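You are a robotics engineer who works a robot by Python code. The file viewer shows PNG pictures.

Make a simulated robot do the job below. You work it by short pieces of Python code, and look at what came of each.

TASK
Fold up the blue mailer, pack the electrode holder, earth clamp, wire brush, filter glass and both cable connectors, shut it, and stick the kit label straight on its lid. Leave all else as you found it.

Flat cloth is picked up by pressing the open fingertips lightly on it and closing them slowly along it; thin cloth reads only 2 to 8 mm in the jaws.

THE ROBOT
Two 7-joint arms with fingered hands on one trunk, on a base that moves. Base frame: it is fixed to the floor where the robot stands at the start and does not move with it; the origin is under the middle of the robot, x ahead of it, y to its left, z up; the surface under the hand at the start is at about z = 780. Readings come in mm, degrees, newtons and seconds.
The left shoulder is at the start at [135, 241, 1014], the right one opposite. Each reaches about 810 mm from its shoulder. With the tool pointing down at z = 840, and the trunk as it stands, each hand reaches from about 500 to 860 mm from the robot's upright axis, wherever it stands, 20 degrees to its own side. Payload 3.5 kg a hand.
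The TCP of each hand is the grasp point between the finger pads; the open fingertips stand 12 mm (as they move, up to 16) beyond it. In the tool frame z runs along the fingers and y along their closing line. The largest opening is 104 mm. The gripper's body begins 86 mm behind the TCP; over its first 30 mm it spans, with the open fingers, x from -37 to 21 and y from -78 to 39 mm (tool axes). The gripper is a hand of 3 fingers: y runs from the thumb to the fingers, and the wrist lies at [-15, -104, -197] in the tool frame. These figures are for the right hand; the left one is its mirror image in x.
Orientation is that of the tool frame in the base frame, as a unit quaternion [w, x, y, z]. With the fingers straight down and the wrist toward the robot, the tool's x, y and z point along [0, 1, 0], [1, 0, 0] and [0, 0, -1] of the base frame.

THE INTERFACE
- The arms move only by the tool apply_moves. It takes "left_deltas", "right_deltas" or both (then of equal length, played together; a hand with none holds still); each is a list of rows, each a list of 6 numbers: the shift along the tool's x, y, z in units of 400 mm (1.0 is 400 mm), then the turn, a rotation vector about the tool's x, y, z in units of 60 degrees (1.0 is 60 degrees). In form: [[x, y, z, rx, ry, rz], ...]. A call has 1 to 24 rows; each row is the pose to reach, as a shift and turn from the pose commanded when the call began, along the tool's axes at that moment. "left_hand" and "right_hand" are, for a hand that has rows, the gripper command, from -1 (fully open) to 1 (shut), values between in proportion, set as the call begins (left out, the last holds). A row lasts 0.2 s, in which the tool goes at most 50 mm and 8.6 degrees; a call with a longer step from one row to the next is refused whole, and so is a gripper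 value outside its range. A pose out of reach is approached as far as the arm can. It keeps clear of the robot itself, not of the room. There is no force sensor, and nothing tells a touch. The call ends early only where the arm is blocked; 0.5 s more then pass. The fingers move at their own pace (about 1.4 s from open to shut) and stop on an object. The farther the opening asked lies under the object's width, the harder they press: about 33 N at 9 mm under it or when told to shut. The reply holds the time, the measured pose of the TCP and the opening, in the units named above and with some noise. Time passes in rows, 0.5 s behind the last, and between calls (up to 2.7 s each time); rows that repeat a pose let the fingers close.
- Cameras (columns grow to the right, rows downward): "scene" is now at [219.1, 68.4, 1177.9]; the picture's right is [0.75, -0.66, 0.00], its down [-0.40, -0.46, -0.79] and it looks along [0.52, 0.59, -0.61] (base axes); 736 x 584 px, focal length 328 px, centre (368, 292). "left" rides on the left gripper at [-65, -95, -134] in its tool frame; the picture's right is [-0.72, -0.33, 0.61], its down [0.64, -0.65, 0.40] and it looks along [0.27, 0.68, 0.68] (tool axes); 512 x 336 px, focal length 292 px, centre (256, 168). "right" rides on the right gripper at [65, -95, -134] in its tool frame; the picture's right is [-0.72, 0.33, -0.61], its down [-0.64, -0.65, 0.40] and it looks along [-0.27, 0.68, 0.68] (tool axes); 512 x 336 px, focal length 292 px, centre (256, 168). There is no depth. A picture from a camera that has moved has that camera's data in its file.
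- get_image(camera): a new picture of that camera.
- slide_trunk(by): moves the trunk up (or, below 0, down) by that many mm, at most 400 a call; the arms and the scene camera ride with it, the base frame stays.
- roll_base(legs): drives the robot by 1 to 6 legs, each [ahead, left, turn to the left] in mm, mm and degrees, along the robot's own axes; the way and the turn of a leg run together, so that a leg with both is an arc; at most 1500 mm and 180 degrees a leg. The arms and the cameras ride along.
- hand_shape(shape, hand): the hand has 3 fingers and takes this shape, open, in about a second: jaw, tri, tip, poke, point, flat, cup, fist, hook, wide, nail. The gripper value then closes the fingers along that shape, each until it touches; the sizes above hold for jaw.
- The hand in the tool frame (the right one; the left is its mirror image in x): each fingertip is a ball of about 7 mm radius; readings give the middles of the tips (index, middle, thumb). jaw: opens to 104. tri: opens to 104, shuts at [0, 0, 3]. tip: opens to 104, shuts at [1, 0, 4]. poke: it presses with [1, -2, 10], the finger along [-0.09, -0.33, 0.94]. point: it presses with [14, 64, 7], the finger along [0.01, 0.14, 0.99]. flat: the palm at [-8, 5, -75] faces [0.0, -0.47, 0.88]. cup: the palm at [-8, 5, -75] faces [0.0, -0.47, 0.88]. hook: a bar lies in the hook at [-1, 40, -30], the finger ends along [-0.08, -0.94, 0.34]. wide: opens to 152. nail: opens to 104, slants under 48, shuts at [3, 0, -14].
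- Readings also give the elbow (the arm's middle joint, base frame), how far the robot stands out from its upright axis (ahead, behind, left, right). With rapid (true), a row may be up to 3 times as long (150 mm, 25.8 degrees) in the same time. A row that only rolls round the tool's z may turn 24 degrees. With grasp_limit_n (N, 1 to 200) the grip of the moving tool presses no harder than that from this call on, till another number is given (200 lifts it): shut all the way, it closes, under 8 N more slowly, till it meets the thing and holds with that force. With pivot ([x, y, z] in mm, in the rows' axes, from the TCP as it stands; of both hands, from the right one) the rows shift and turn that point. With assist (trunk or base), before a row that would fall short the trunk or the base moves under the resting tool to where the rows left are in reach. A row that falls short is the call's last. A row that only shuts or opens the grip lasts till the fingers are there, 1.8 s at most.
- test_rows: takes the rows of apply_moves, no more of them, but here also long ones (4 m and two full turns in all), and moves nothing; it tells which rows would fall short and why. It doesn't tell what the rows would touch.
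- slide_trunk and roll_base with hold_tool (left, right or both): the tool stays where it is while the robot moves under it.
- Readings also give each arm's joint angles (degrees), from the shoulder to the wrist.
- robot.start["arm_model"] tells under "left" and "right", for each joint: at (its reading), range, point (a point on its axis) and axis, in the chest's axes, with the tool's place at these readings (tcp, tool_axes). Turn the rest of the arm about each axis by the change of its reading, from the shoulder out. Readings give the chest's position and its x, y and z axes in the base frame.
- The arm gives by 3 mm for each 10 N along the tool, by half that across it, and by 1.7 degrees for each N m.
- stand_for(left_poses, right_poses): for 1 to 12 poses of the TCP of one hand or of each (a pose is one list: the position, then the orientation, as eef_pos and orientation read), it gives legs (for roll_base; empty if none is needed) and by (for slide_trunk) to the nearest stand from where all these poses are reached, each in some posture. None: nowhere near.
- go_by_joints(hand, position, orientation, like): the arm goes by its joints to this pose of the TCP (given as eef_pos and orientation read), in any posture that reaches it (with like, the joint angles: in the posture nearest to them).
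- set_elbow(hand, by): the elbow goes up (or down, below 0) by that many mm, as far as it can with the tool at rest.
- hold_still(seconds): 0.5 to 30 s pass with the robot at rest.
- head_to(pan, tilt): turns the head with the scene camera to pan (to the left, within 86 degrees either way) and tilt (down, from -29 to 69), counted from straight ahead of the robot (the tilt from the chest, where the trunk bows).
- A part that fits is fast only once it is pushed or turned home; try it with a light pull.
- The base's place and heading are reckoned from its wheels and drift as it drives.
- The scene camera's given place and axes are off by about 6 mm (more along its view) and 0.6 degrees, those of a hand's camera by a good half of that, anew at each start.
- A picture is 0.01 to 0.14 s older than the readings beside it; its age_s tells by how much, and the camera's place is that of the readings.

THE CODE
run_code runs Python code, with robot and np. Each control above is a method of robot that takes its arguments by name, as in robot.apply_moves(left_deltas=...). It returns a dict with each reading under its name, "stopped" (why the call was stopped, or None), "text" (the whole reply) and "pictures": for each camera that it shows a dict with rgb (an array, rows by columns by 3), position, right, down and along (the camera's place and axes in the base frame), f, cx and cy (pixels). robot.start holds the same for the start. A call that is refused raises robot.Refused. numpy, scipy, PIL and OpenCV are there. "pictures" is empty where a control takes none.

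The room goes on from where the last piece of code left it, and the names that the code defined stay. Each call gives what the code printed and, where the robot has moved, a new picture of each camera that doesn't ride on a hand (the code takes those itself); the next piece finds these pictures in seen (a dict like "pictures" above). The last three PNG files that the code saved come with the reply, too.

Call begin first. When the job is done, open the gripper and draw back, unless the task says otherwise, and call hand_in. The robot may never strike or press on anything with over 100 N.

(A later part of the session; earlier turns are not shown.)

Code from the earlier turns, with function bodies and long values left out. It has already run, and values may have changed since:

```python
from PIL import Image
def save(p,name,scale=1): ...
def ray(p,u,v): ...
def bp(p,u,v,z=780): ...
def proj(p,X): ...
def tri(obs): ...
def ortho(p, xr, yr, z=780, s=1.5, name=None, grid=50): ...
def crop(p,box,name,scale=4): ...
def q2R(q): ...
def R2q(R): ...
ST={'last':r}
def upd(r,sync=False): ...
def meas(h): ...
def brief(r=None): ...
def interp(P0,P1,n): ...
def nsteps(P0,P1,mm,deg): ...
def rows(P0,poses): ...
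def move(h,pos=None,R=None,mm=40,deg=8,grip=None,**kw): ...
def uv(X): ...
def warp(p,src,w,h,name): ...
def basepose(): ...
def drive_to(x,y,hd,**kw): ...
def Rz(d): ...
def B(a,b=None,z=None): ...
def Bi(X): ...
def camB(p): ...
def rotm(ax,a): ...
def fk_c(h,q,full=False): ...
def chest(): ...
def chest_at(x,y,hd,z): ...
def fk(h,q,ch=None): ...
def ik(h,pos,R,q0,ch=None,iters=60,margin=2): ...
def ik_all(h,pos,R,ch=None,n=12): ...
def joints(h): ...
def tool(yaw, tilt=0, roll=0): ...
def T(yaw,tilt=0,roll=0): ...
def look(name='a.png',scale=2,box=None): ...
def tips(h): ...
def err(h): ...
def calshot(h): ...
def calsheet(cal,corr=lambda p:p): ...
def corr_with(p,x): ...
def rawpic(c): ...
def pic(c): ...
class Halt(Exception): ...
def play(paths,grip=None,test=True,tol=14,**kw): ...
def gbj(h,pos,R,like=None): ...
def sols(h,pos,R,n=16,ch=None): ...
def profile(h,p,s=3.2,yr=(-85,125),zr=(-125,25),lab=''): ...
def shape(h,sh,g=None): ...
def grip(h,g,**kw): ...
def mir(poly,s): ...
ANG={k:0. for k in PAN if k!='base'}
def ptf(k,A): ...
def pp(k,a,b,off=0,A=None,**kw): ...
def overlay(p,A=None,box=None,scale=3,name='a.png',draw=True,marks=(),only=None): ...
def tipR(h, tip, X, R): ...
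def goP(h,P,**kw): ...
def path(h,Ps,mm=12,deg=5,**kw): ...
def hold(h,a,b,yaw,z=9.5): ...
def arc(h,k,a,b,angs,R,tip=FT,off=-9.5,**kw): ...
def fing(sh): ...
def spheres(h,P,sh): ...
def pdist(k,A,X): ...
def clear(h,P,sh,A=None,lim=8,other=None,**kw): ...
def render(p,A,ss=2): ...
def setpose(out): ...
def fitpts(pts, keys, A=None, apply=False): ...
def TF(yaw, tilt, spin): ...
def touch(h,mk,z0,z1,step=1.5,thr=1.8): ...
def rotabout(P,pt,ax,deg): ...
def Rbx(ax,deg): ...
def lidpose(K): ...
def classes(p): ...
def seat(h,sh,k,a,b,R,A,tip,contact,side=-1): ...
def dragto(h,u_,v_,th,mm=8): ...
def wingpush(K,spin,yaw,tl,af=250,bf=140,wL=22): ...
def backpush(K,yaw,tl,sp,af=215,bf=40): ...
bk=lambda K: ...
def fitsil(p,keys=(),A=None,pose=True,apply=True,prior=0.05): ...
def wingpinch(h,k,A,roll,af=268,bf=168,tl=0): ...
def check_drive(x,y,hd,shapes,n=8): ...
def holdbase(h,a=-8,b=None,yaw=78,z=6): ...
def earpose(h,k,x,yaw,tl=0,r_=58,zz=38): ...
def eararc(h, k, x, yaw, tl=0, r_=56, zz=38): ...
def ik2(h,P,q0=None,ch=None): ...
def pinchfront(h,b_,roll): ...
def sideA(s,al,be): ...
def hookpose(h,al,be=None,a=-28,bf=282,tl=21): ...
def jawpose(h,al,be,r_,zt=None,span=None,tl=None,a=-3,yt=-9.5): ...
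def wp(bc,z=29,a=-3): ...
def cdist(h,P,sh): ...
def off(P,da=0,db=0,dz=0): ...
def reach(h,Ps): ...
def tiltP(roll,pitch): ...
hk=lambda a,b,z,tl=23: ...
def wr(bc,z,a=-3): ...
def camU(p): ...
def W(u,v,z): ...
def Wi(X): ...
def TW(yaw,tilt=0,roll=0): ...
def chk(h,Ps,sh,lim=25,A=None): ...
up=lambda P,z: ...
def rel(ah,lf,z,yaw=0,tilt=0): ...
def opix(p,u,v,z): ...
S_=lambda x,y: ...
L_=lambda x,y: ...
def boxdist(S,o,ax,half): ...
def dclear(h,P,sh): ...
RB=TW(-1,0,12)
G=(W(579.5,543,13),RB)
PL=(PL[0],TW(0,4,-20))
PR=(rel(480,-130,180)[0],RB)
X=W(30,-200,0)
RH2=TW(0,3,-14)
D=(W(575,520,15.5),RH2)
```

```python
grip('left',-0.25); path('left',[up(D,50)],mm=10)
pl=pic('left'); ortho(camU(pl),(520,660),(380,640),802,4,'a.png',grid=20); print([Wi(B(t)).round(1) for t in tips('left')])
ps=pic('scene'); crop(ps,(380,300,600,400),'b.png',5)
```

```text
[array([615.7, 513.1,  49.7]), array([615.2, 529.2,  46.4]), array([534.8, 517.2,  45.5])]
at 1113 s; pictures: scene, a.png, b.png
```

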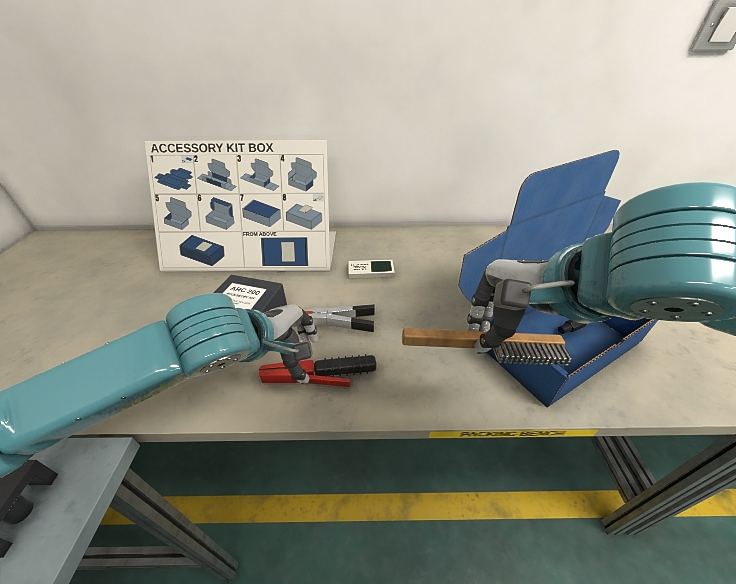

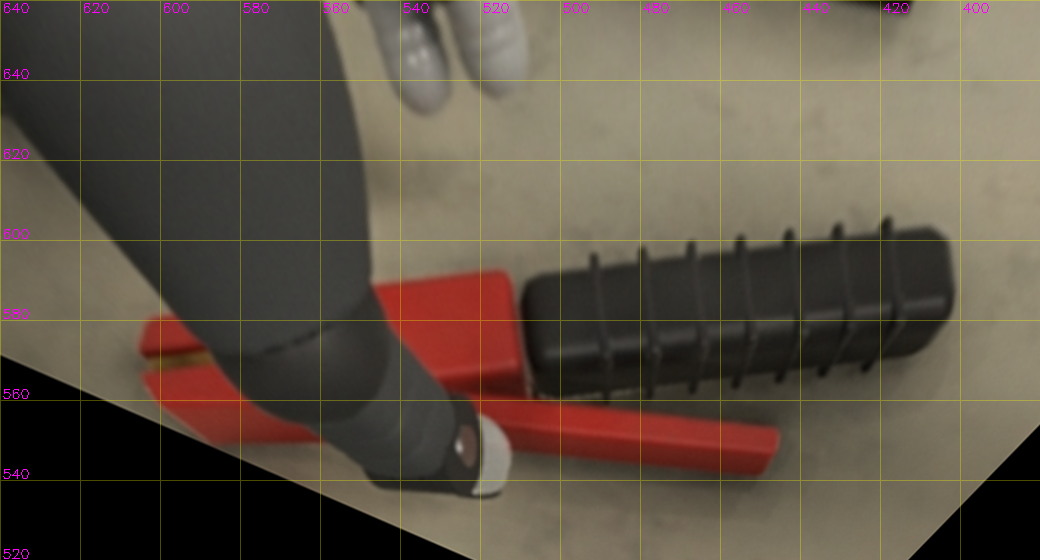

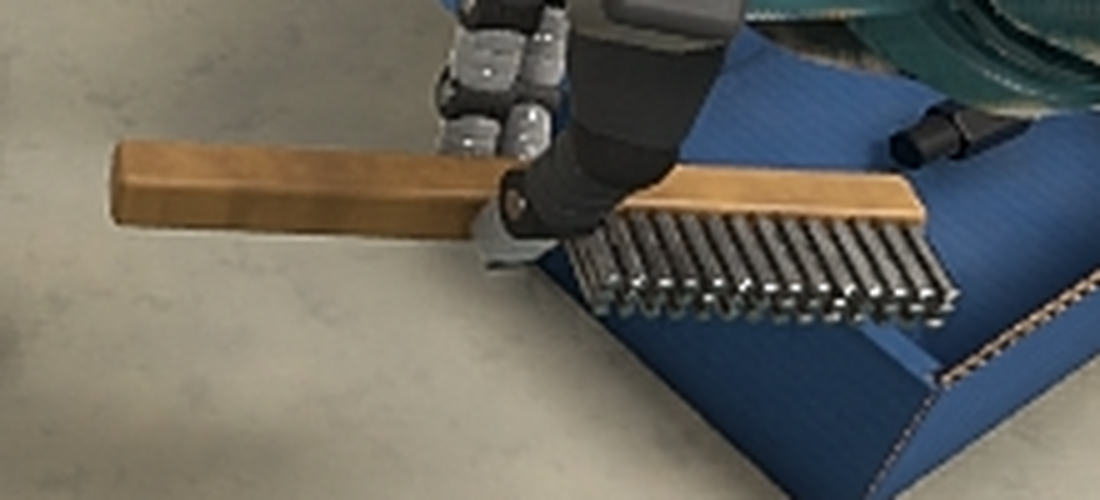

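```python
RH3=TW(4,2,-8); G=(W(572.5,501,14),RH3); print(reach('left',[up(G,45),G])[:200])
path('left',[up(G,45),G],mm=8,deg=4); grip('left',1,grasp_limit_n=200); upd(robot.hold_still(seconds=0.5)); print(ST['last']['left_gripper_width'],err('left'))
q0=pic('left'); path('left',[up(G,50)],mm=6); upd(robot.hold_still(seconds=2)); q1=pic('left'); print(ST['last']['left_gripper_width'],ST['last']['left_fingertips'])
Image.fromarray(np.vstack([q0['rgb'][80:],q1['rgb'][80:]])).resize((1024,1024)).save('a.png')
```

```text
ok
31.8 (array([-1. , -1.5,  1.7]), array([-0.2,  0.1,  0.5]))
31.3 [[-6.4, 23.7, 4.0], [10.4, 23.9, 3.6], [-1.6, -26.0, 2.5]]
at 1120 s; pictures: scene, a.png
```

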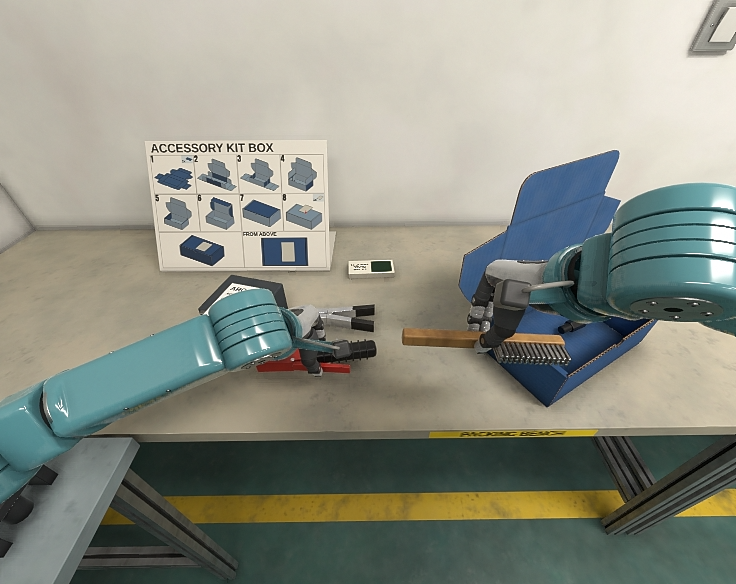

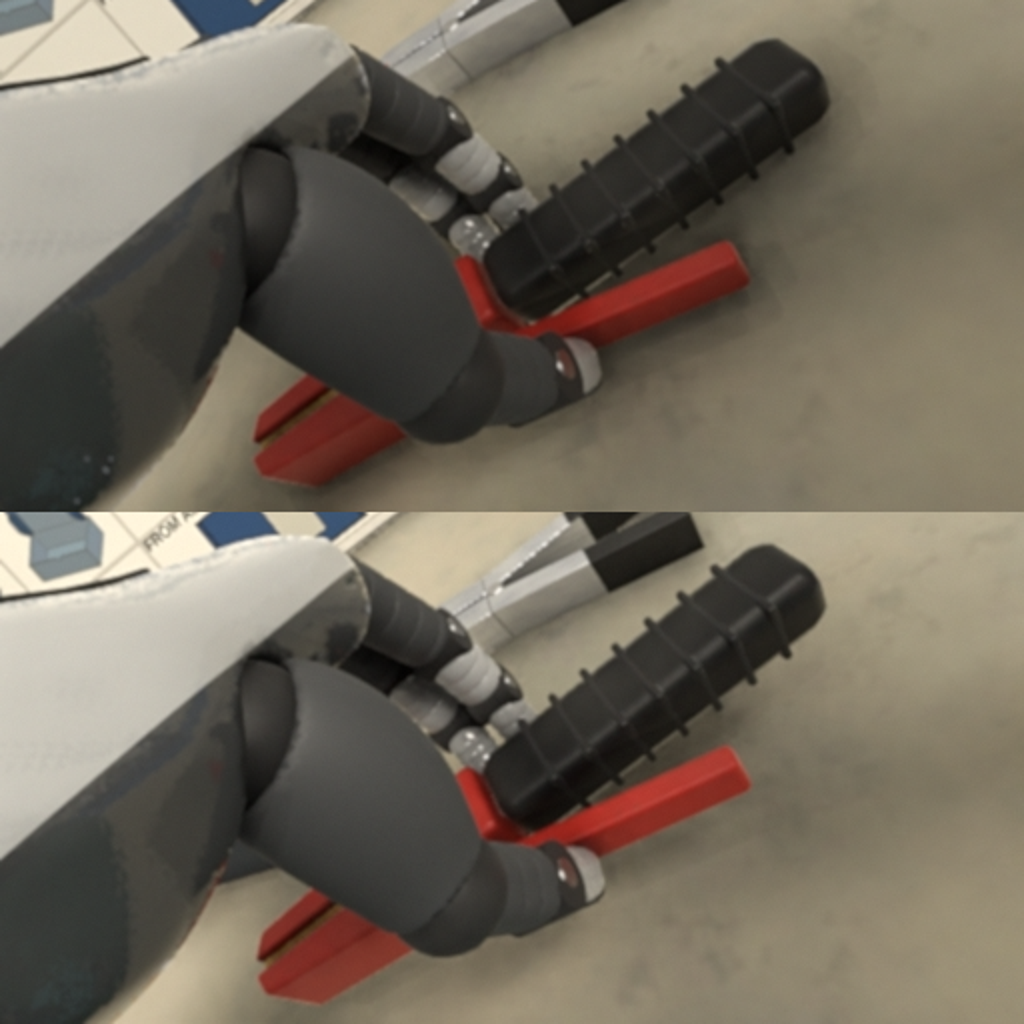

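```python
PL=(rel(490,230,190)[0],RH3); path('left',[(W(560,510,150),RH3),PL],mm=22)
X=W(30,-220,0); c=check_drive(X[0],X[1],23.7,{'left':0.5,'right':0.8},n=20); print(c); assert not c
drive_to(X[0],X[1],23.7); print(ST['last']['left_gripper_width'],ST['last']['right_gripper_width'],basepose())
X=W(60,-290,0); print(check_drive(X[0],X[1],53,{'left':0.5,'right':0.8},n=20)); save(pic('left'),'a.png',2); save(pic('right'),'b.png',2)
```

```text
set()
31.0 7.7 (array([ 129.7, -211.2,    0. ]), np.float64(0.4258603374866164))
set()
at 1127 s; pictures: scene, a.png, b.png
```

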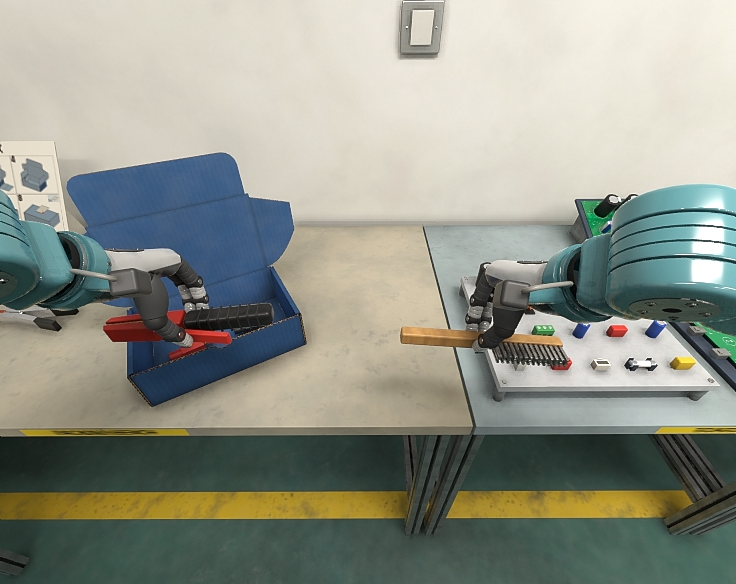

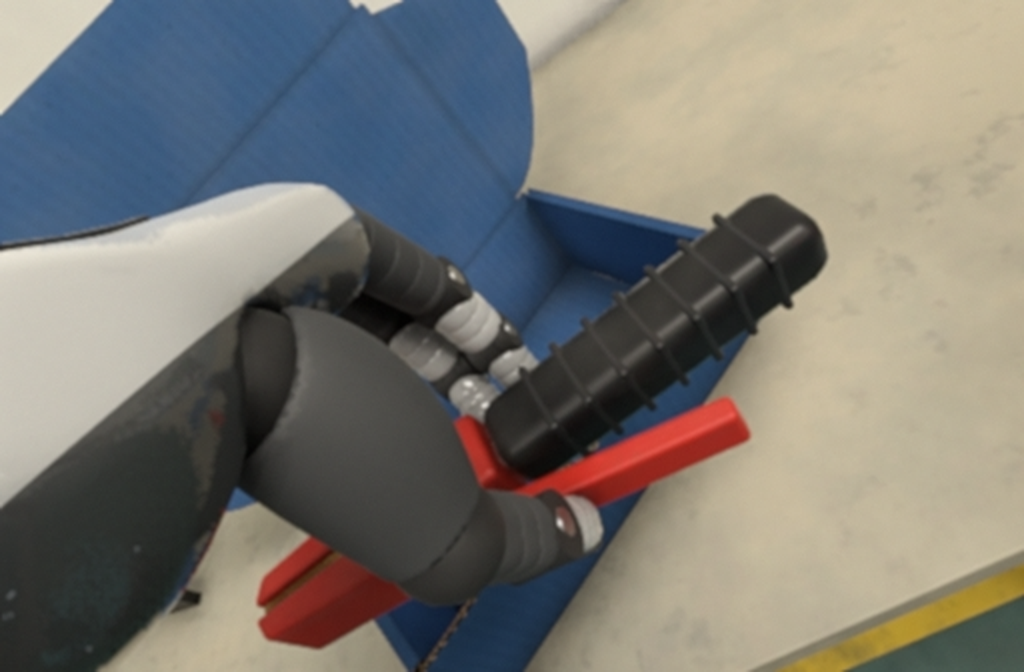

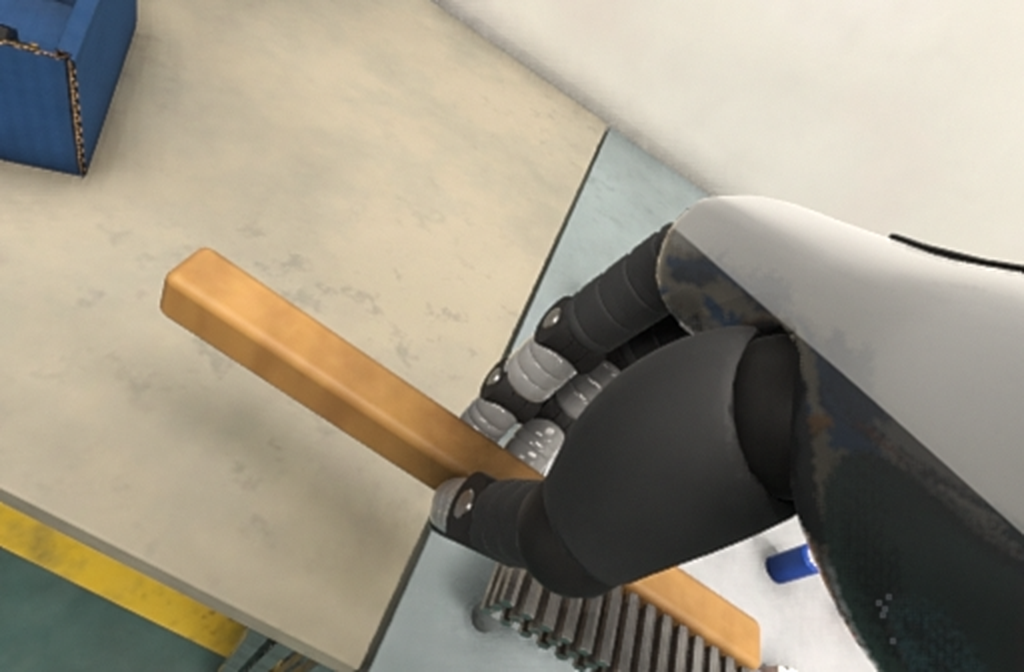

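```python
upd(robot.roll_base(legs=[[0,0,53-float(np.degrees(basepose()[1]))]]),True)
c=check_drive(258,-118,53,{'left':0.5,'right':0.8}); print(c); assert not c
drive_to(258,-118,53); print(basepose(),Wi(basepose()[0]).round(),ST['last']['left_gripper_width'],ST['last']['right_gripper_width'])
ps=pic('scene'); o=fitsil(ps,['lid'],dict(ANG),True,True); overlay(ps,ANG,(170,140,570,480),3,'a.png')
```

```text
set()
(array([ 258.9, -118.2,    0. ]), np.float64(0.9180431865490174)) [ 190. -212. -780.] 31.0 6.9
{'da': -0.0, 'db': 0.6, 'th': 0.0, 'lid': 0.2} 588
at 1131 s; pictures: scene, a.png
```

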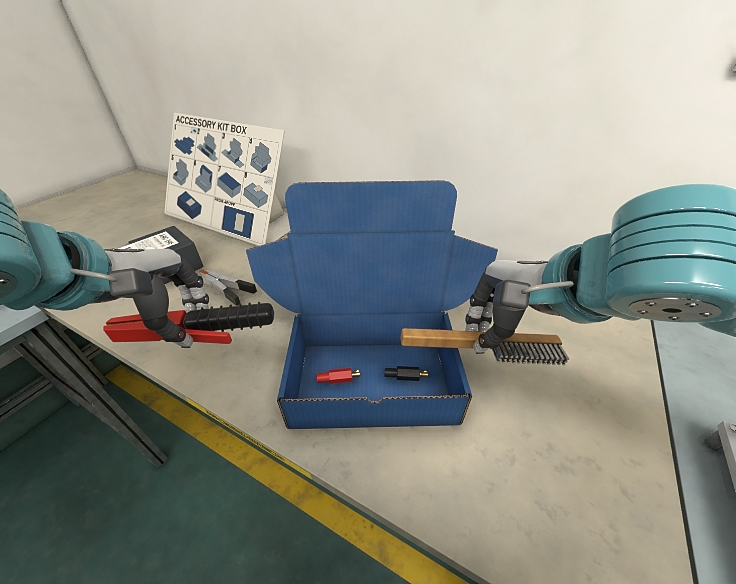

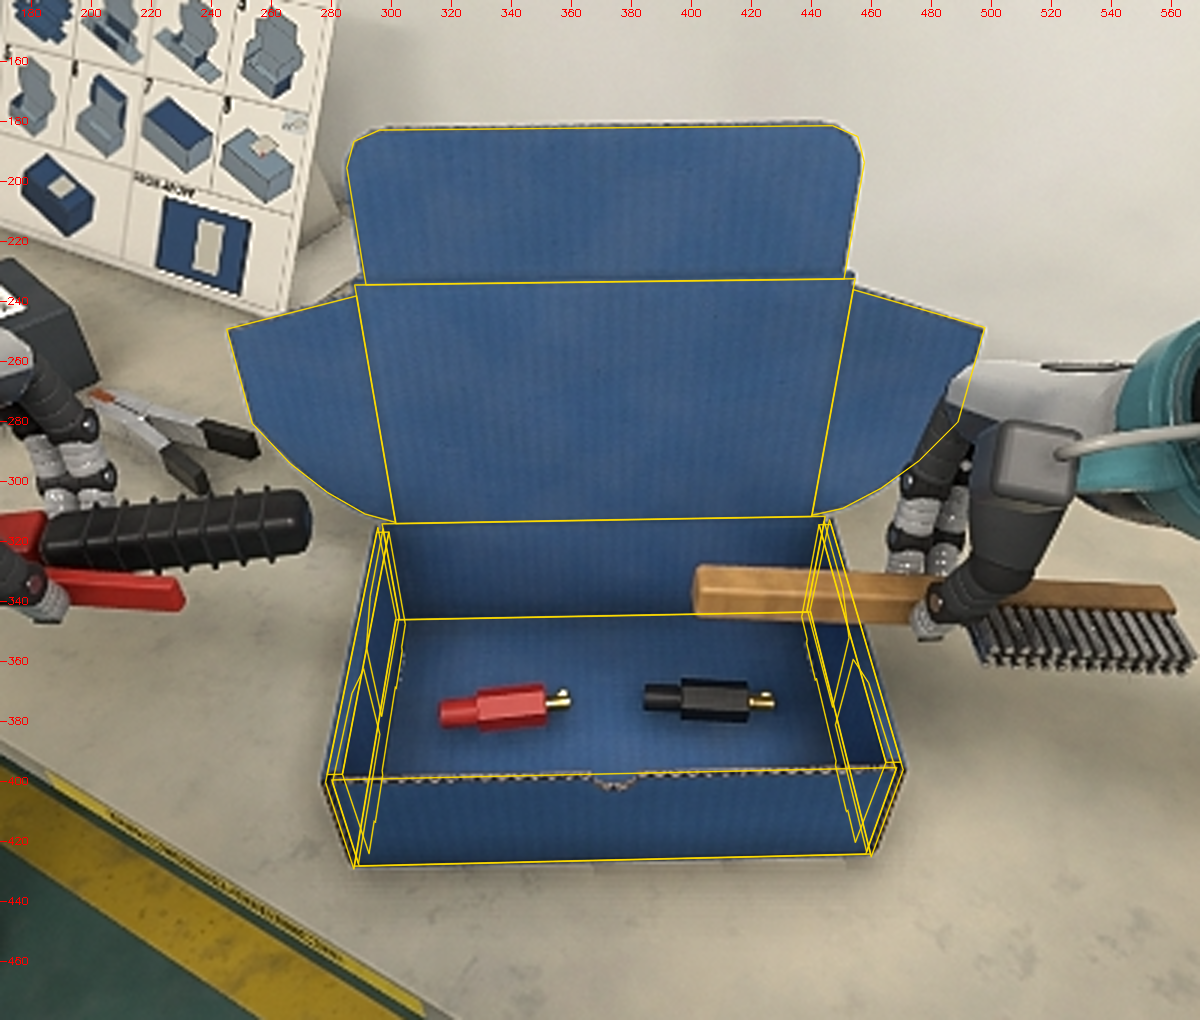

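```python
Rb=T(0,-4,6); D=(B(-29,0,17),Rb); print(clear('right',D,0.5,lim=15),'|',clear('right',up(D,70),0.5,lim=15),reach('right',[up(D,130),D])[:200])
path('right',[up(D,135)],mm=20,deg=5); path('right',[up(D,55)],mm=15)
pr=pic('right'); save(pr,'a.png',2)
ps=pic('scene'); crop(ps,(260,290,500,450),'b.png',4); print(ST['last']['right_gripper_width'])
ortho(camB(pr),(-100,100),(-140,140),58,4,'c.png',grid=20);
```

```text
base:midT:1 F:thB:3 table:midT:4 | F:thM:11 ok
6.9
at 1135 s; pictures: scene, a.png, b.png, c.png
```

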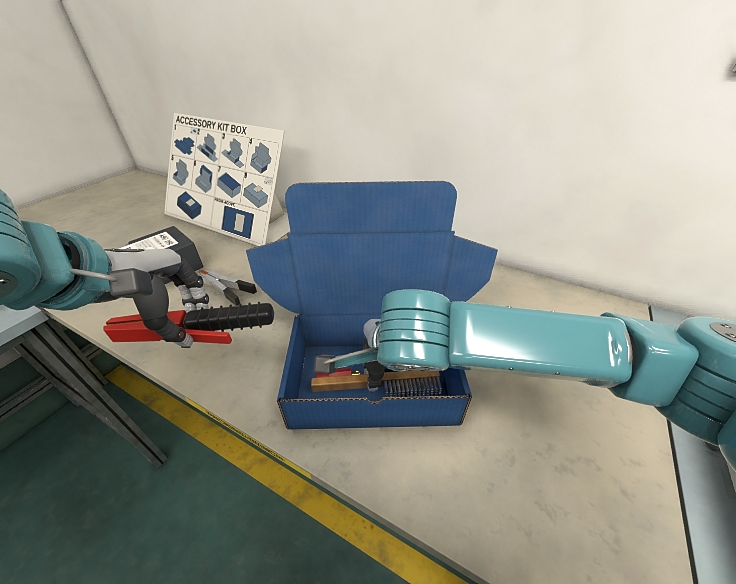

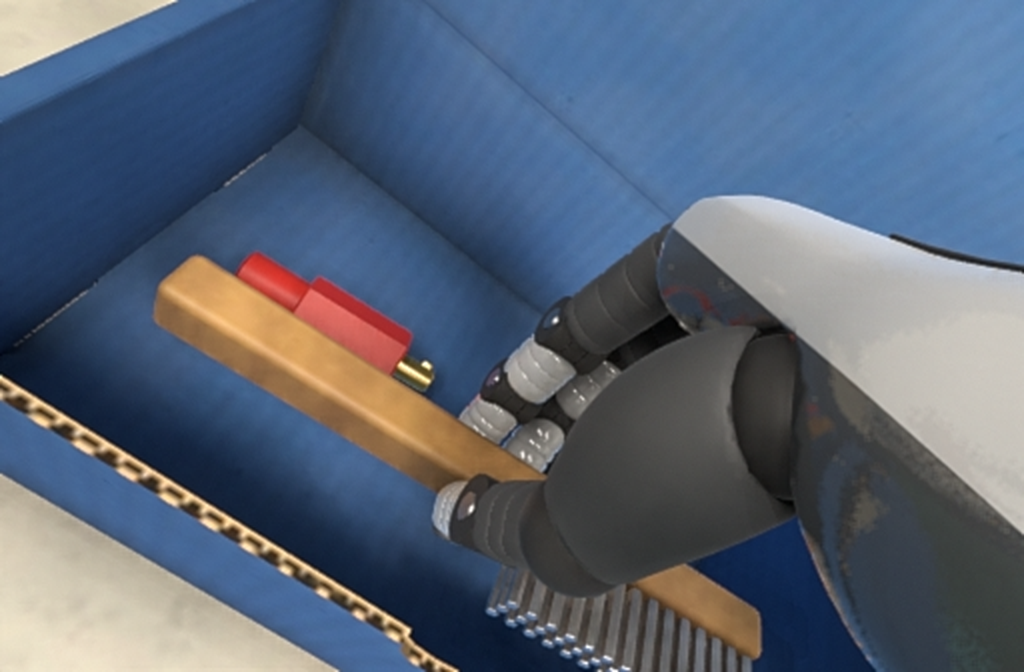

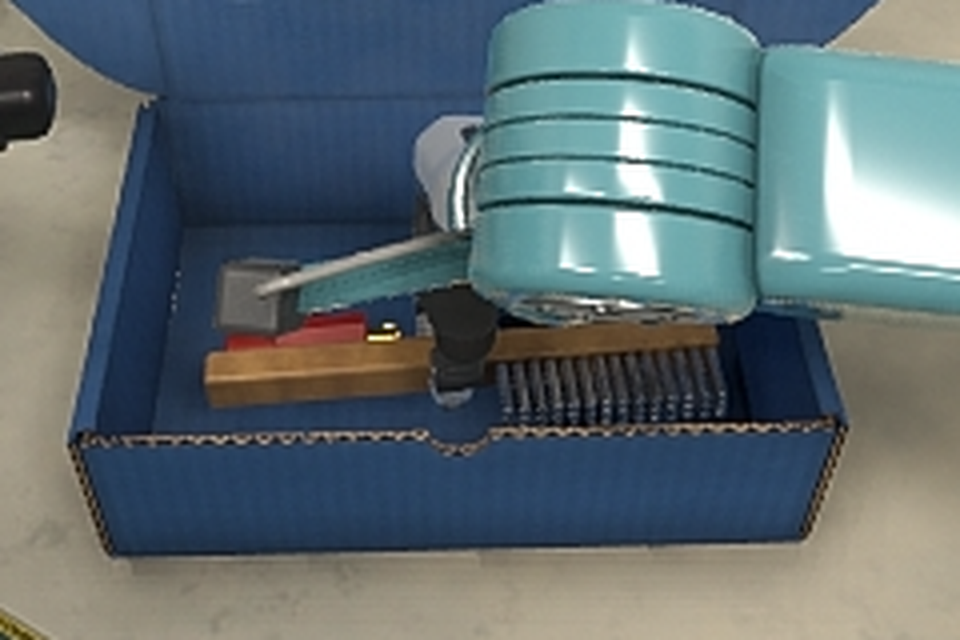

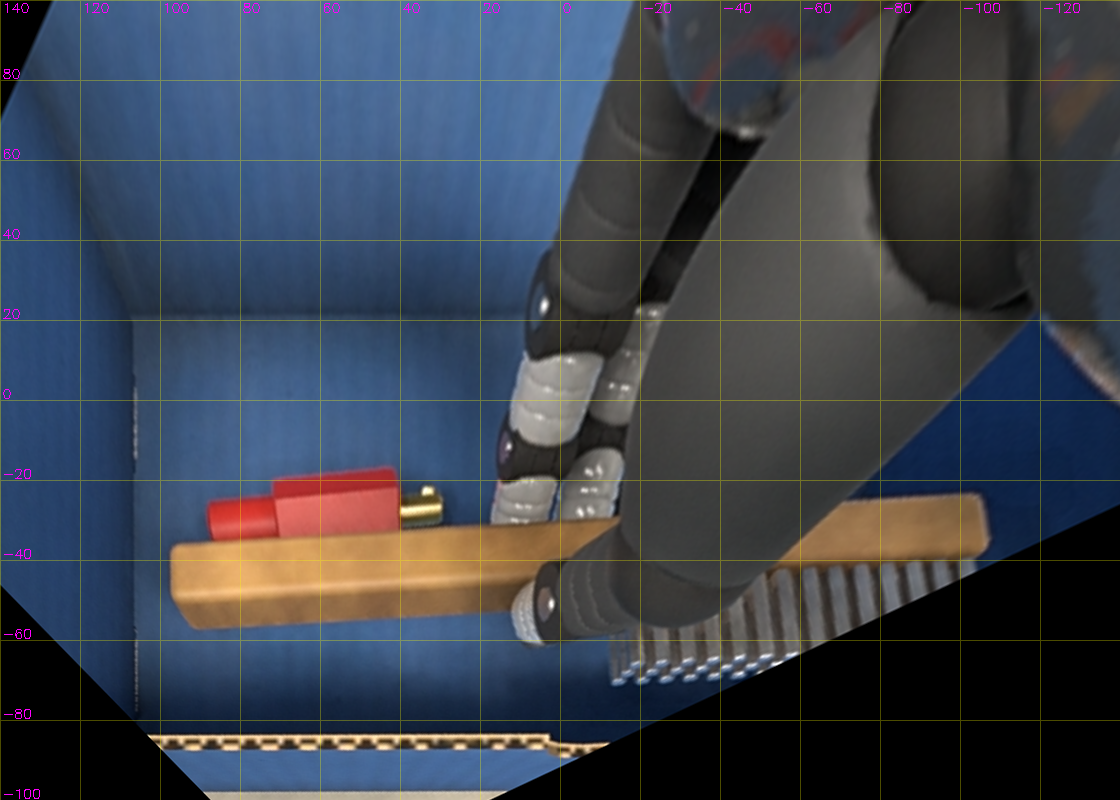

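```python
overlay(pr,ANG,(0,0,512,336),2.5,'a.png')
print(Bi(bp(pr,300/2,126/2,783)).round(1), Bi(bp(pr,400/2,632/2,862)).round(1),Bi(pr['position']).round())
```

```text
[ 73.2 127.8   3. ] [-90.3  12.6  82. ] [-115.   51.  200.]
at 1135 s; pictures: a.png
```

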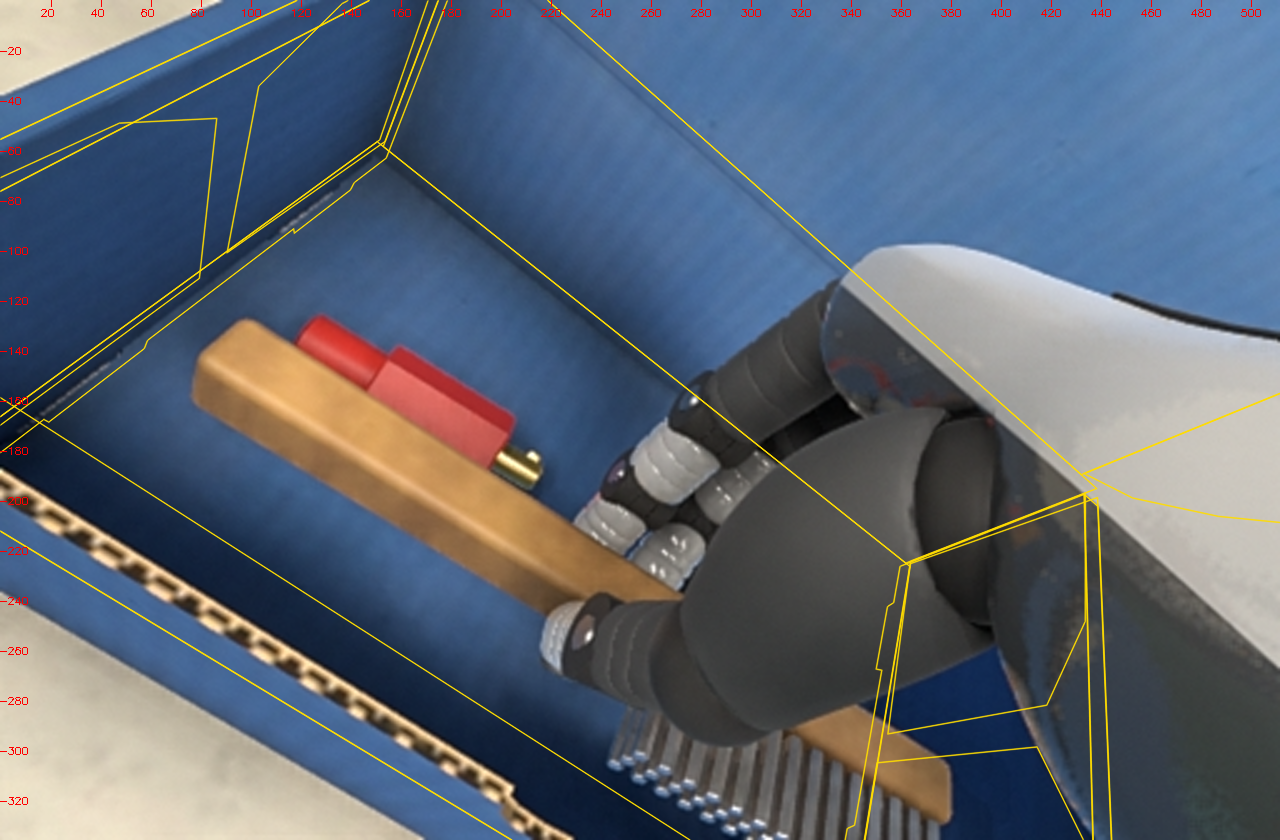

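```python
D=(B(-28,2,17),T(-2,-5,6))
path('right',[up(D,35),D],mm=6,deg=3); print(err('right'),ST['last']['right_gripper_width'])
grip('right',0.5); path('right',[off(up(D,50),2,0,0)],mm=8); path('right',[off(up(D,135),2,0,0),(B(-50,-220,190),T(10))],mm=30)
ps=pic('scene'); crop(ps,(260,290,500,450),'a.png',5); ortho(camB(ps),(-100,100),(-150,150),19,4,'b.png',grid=20);
```

```text
(array([-0.6,  0.1,  2.1]), array([ 0.1, -0.1, -0.1])) 6.9
at 1142 s; pictures: scene, a.png, b.png
```

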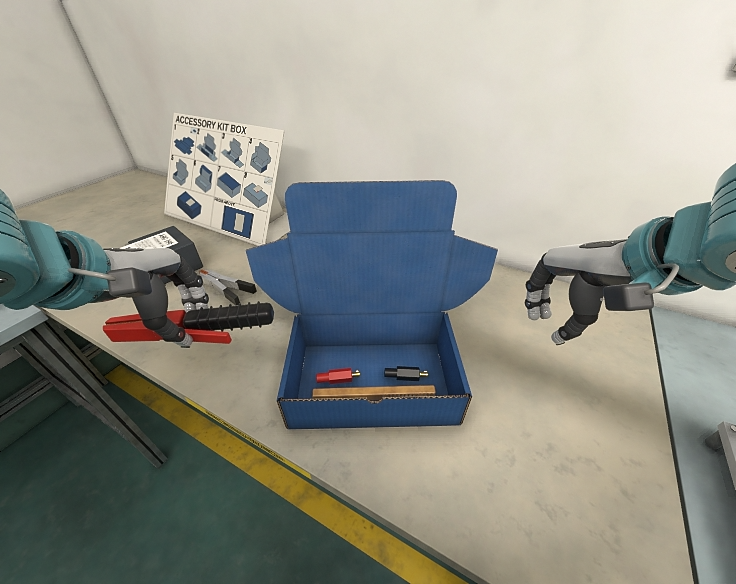

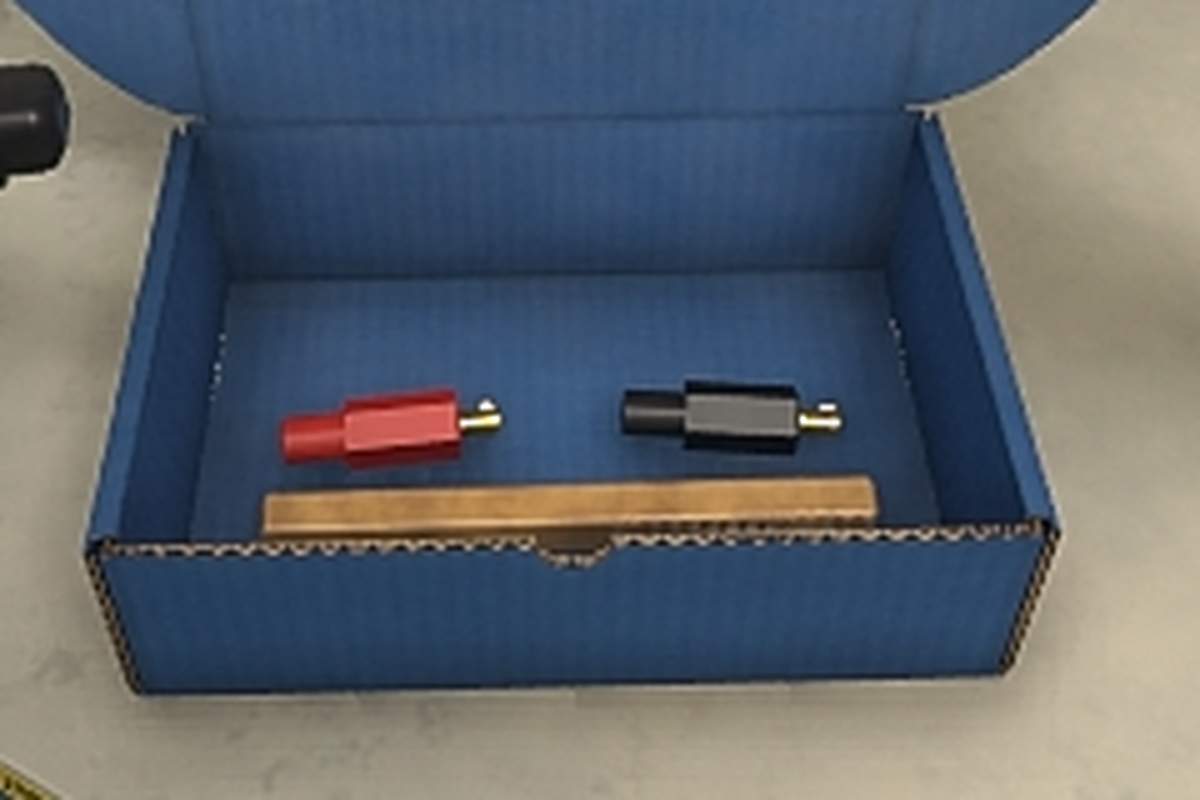

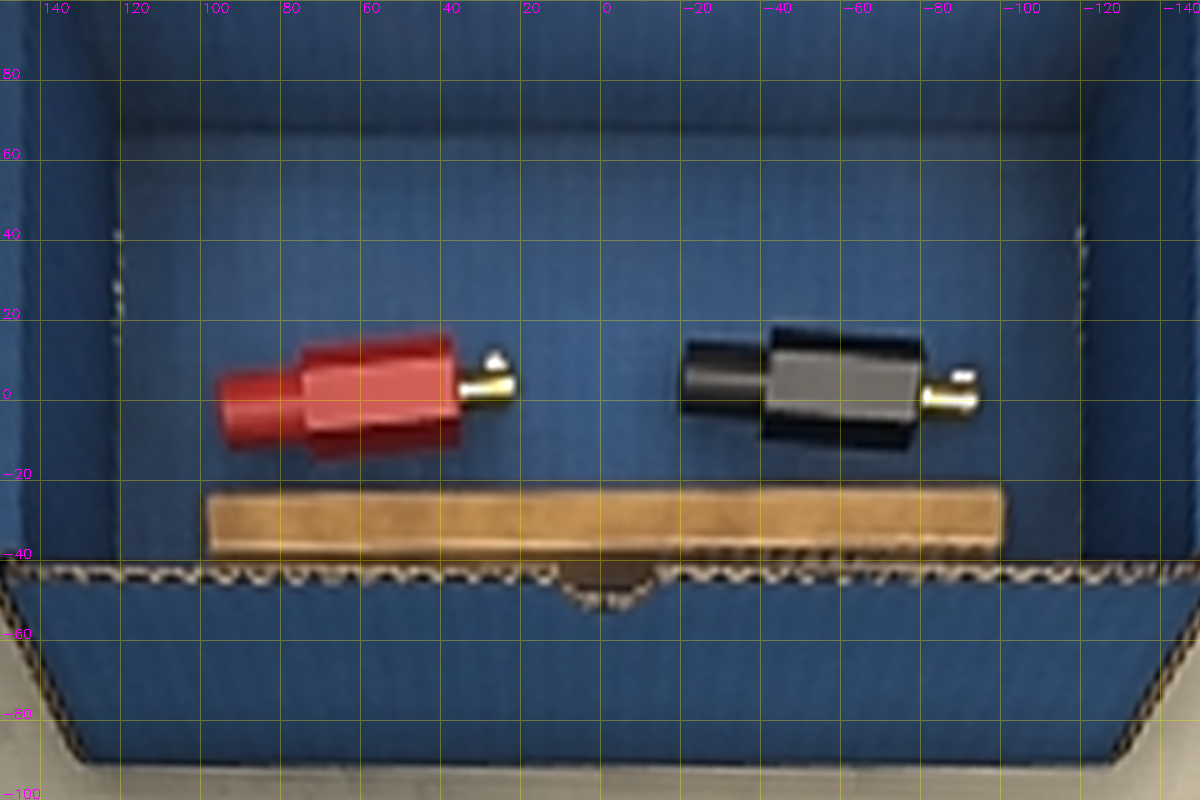

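```python
Rn=T(0,-18,0); g=0.2; FTP=(-2.5,7.25+26*(1-g),3.5)
Pn=lambda a,z: tipR('right',FTP,np.array([a,-61,z],float),Rn)
for P in (Pn(36,13),Pn(13,13),Pn(36,90)): print(clear('right',P,g,lim=15))
print(reach('right',[Pn(30,130),Pn(36,13),Pn(13,13)])[:200])
path('right',[Pn(25,140),Pn(34,60)],mm=25,deg=7,grip={'right':g}); path('right',[Pn(36,13.5)],mm=10); path('right',[Pn(14,13.5)],mm=4); print(tips('right'),err('right'))
path('right',[Pn(22,15),Pn(24,60)],mm=8); path('right',[Pn(15,140),(B(-50,-230,190),T(10))],mm=30,deg=7)
ps=pic('scene'); ortho(camB(ps),(-100,100),(-150,150),14,4,'b.png',grid=20);
Rh=T(6,14,-8); D=(B(42,-1,21),Rh)
for g in (0.35,0.15): print(clear('left',D,g,lim=15),'|',clear('left',up(D,60),g,lim=15),'|',clear('left',up(D,120),g,lim=15))
```

```text
base:midT:3 K:midP:7 lid:midP:12 table:midT:6
base:midT:3 table:midT:6
lid:midP:10
ok
[[ 13.3 -53.3  11.8]
 [ 12.8 -70.5  12. ]
 [-39.4 -59.9  30.9]] (array([-0.6, -0.6, -0.9]), array([-0. , -0.2,  0.1]))
base:thT:2 K:midP:-1 lid:midP:9 table:thT:5 | K:midM:4 lid:midP:1 | lid:midP:3
base:thT:1 K:midP:-2 lid:midP:7 table:thT:4 | K:midM:1 lid:midP:-1 | lid:midP:1
at 1152 s; pictures: scene, b.png
```

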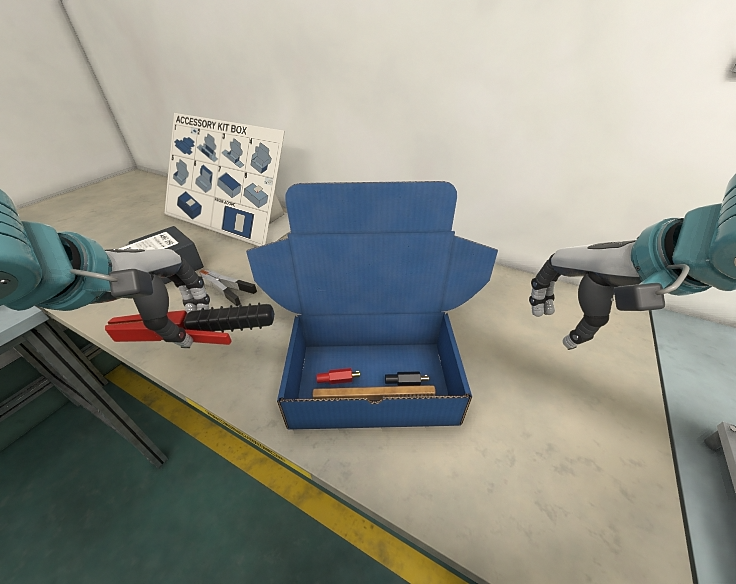

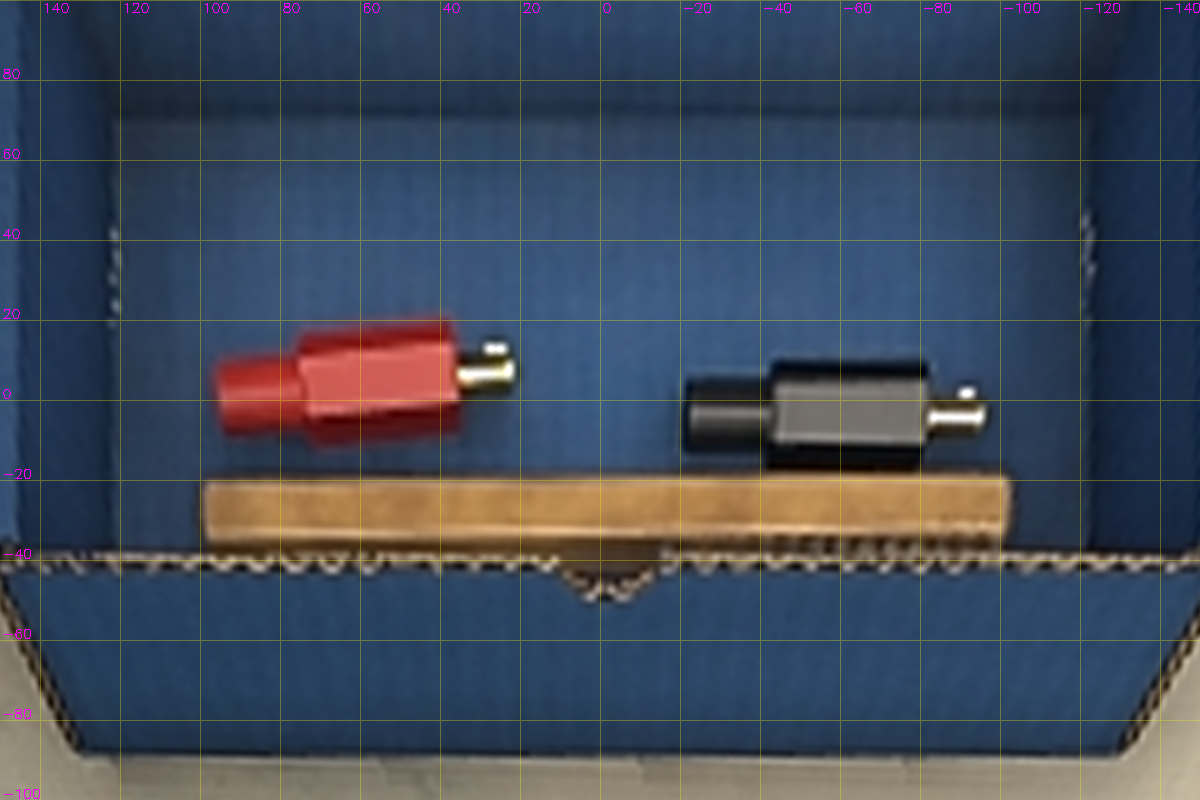

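```python
Rh=T(4,16,-8); D=(B(39,-1,22),Rh); Pv=(B(15,-1,135),Rh); Pw=(B(33,-1,55),Rh)
for P in (D,Pv,Pw): print(clear('left',P,0.3,lim=15))
print(reach('left',[Pv,Pw,D])[:200],chk('left',[Pv],0.3,20))
path('left',[(B(-20,60,150),T(2,10,-8)),Pv],mm=20,deg=4); path('left',[(B(28,-1,85),Rh),Pw],mm=10)
pl=pic('left'); save(pl,'a.png',2); ps=pic('scene'); crop(ps,(260,290,500,450),'b.png',4); ortho(camB(pl),(-100,100),(-140,140),62,4,'c.png',grid=20); print(ST['last']['left_gripper_width'])
```

```text
base:thT:2 F:flange:15 K:midP:3 lid:midP:11 table:thT:5

K:midM:12 lid:midP:10
ok []
29.7
at 1158 s; pictures: scene, a.png, b.png, c.png
```

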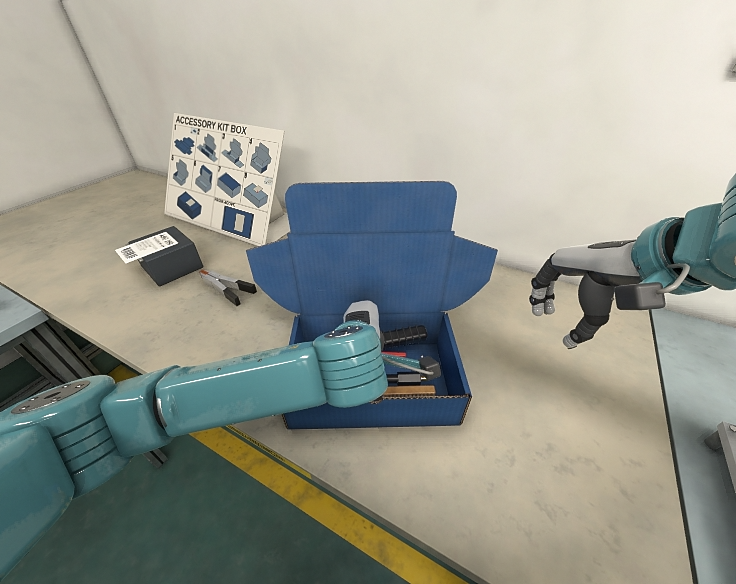

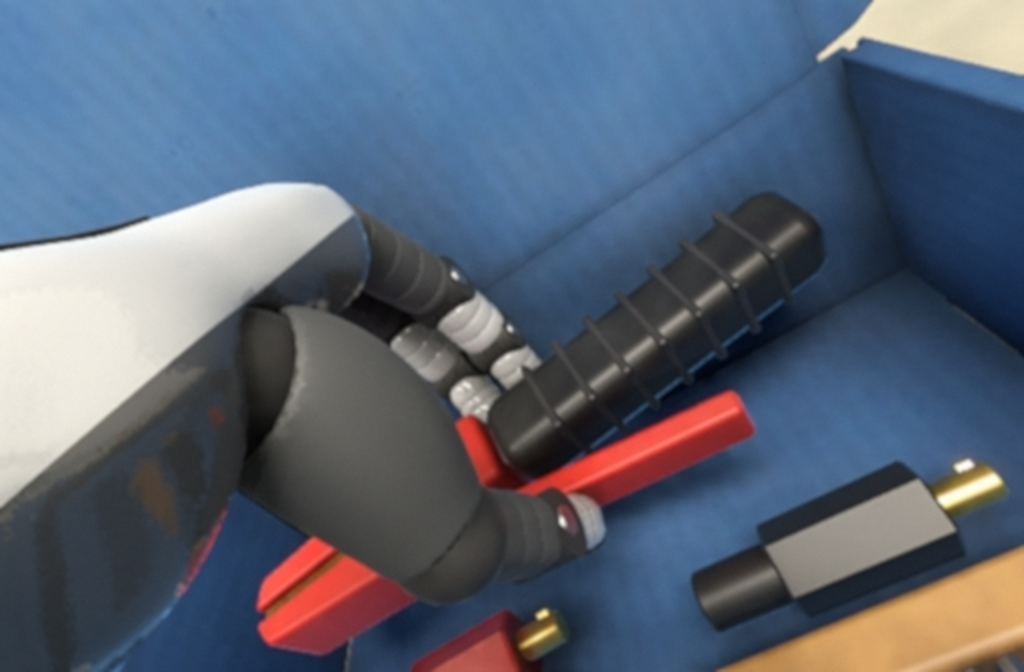

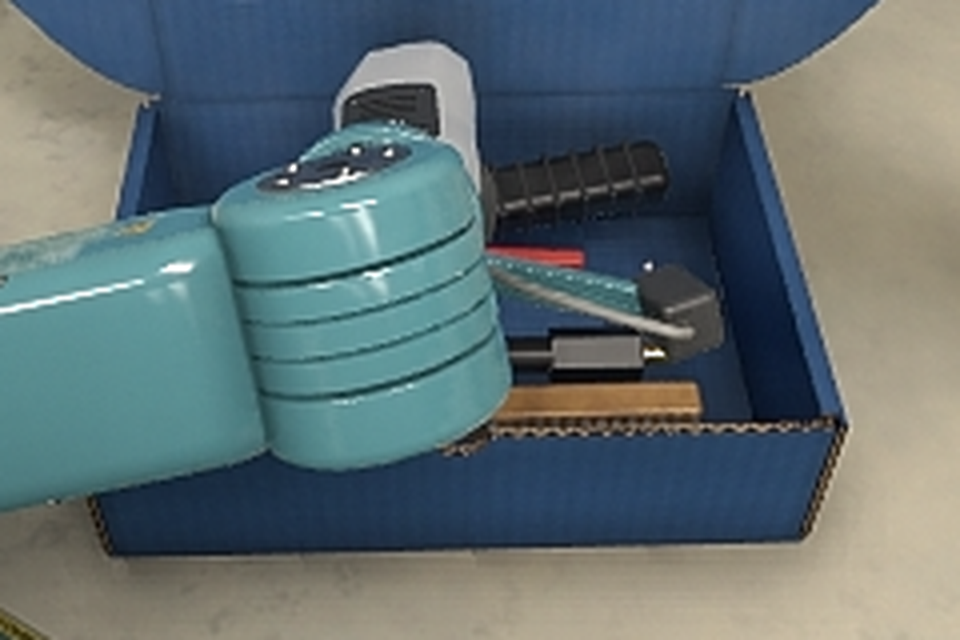

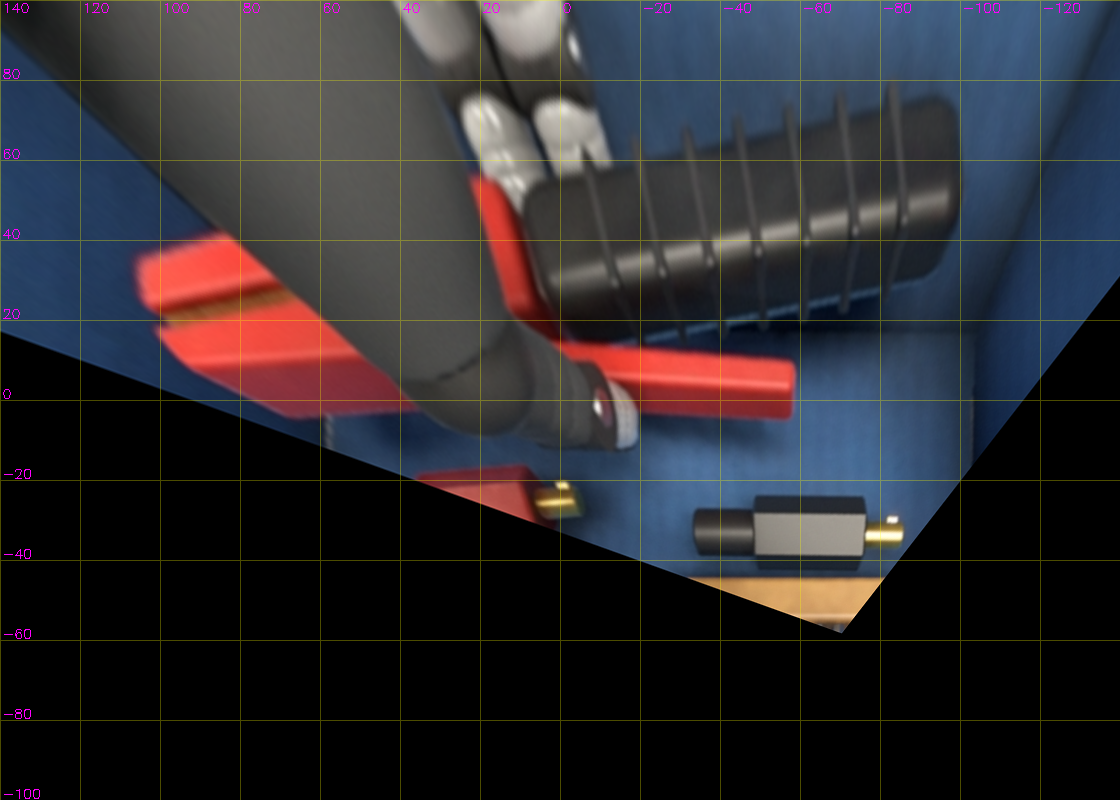

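```python
path('left',[(B(38,-1,42),Rh),D],mm=5); print(err('left'),ST['last']['left_gripper_width']); save(pic('left'),'a.png',2)
grip('left',0.12); upd(robot.hold_still(seconds=0.5)); save(pic('left'),'b.png',2)
path('left',[(B(38,-1,45),Rh),(B(30,-1,62),Rh)],mm=7); path('left',[(B(10,-1,140),Rh),(B(-60,230,190),T(-15))],mm=25,deg=6)
ps=pic('scene'); ortho(camB(ps),(-100,100),(-150,150),24,4,'c.png',grid=20);
```

```text
(array([ 0.1,  0.7, -0.2]), array([-0.1, -0.1, -0.1])) 29.7
at 1168 s; pictures: scene, a.png, b.png, c.png
```

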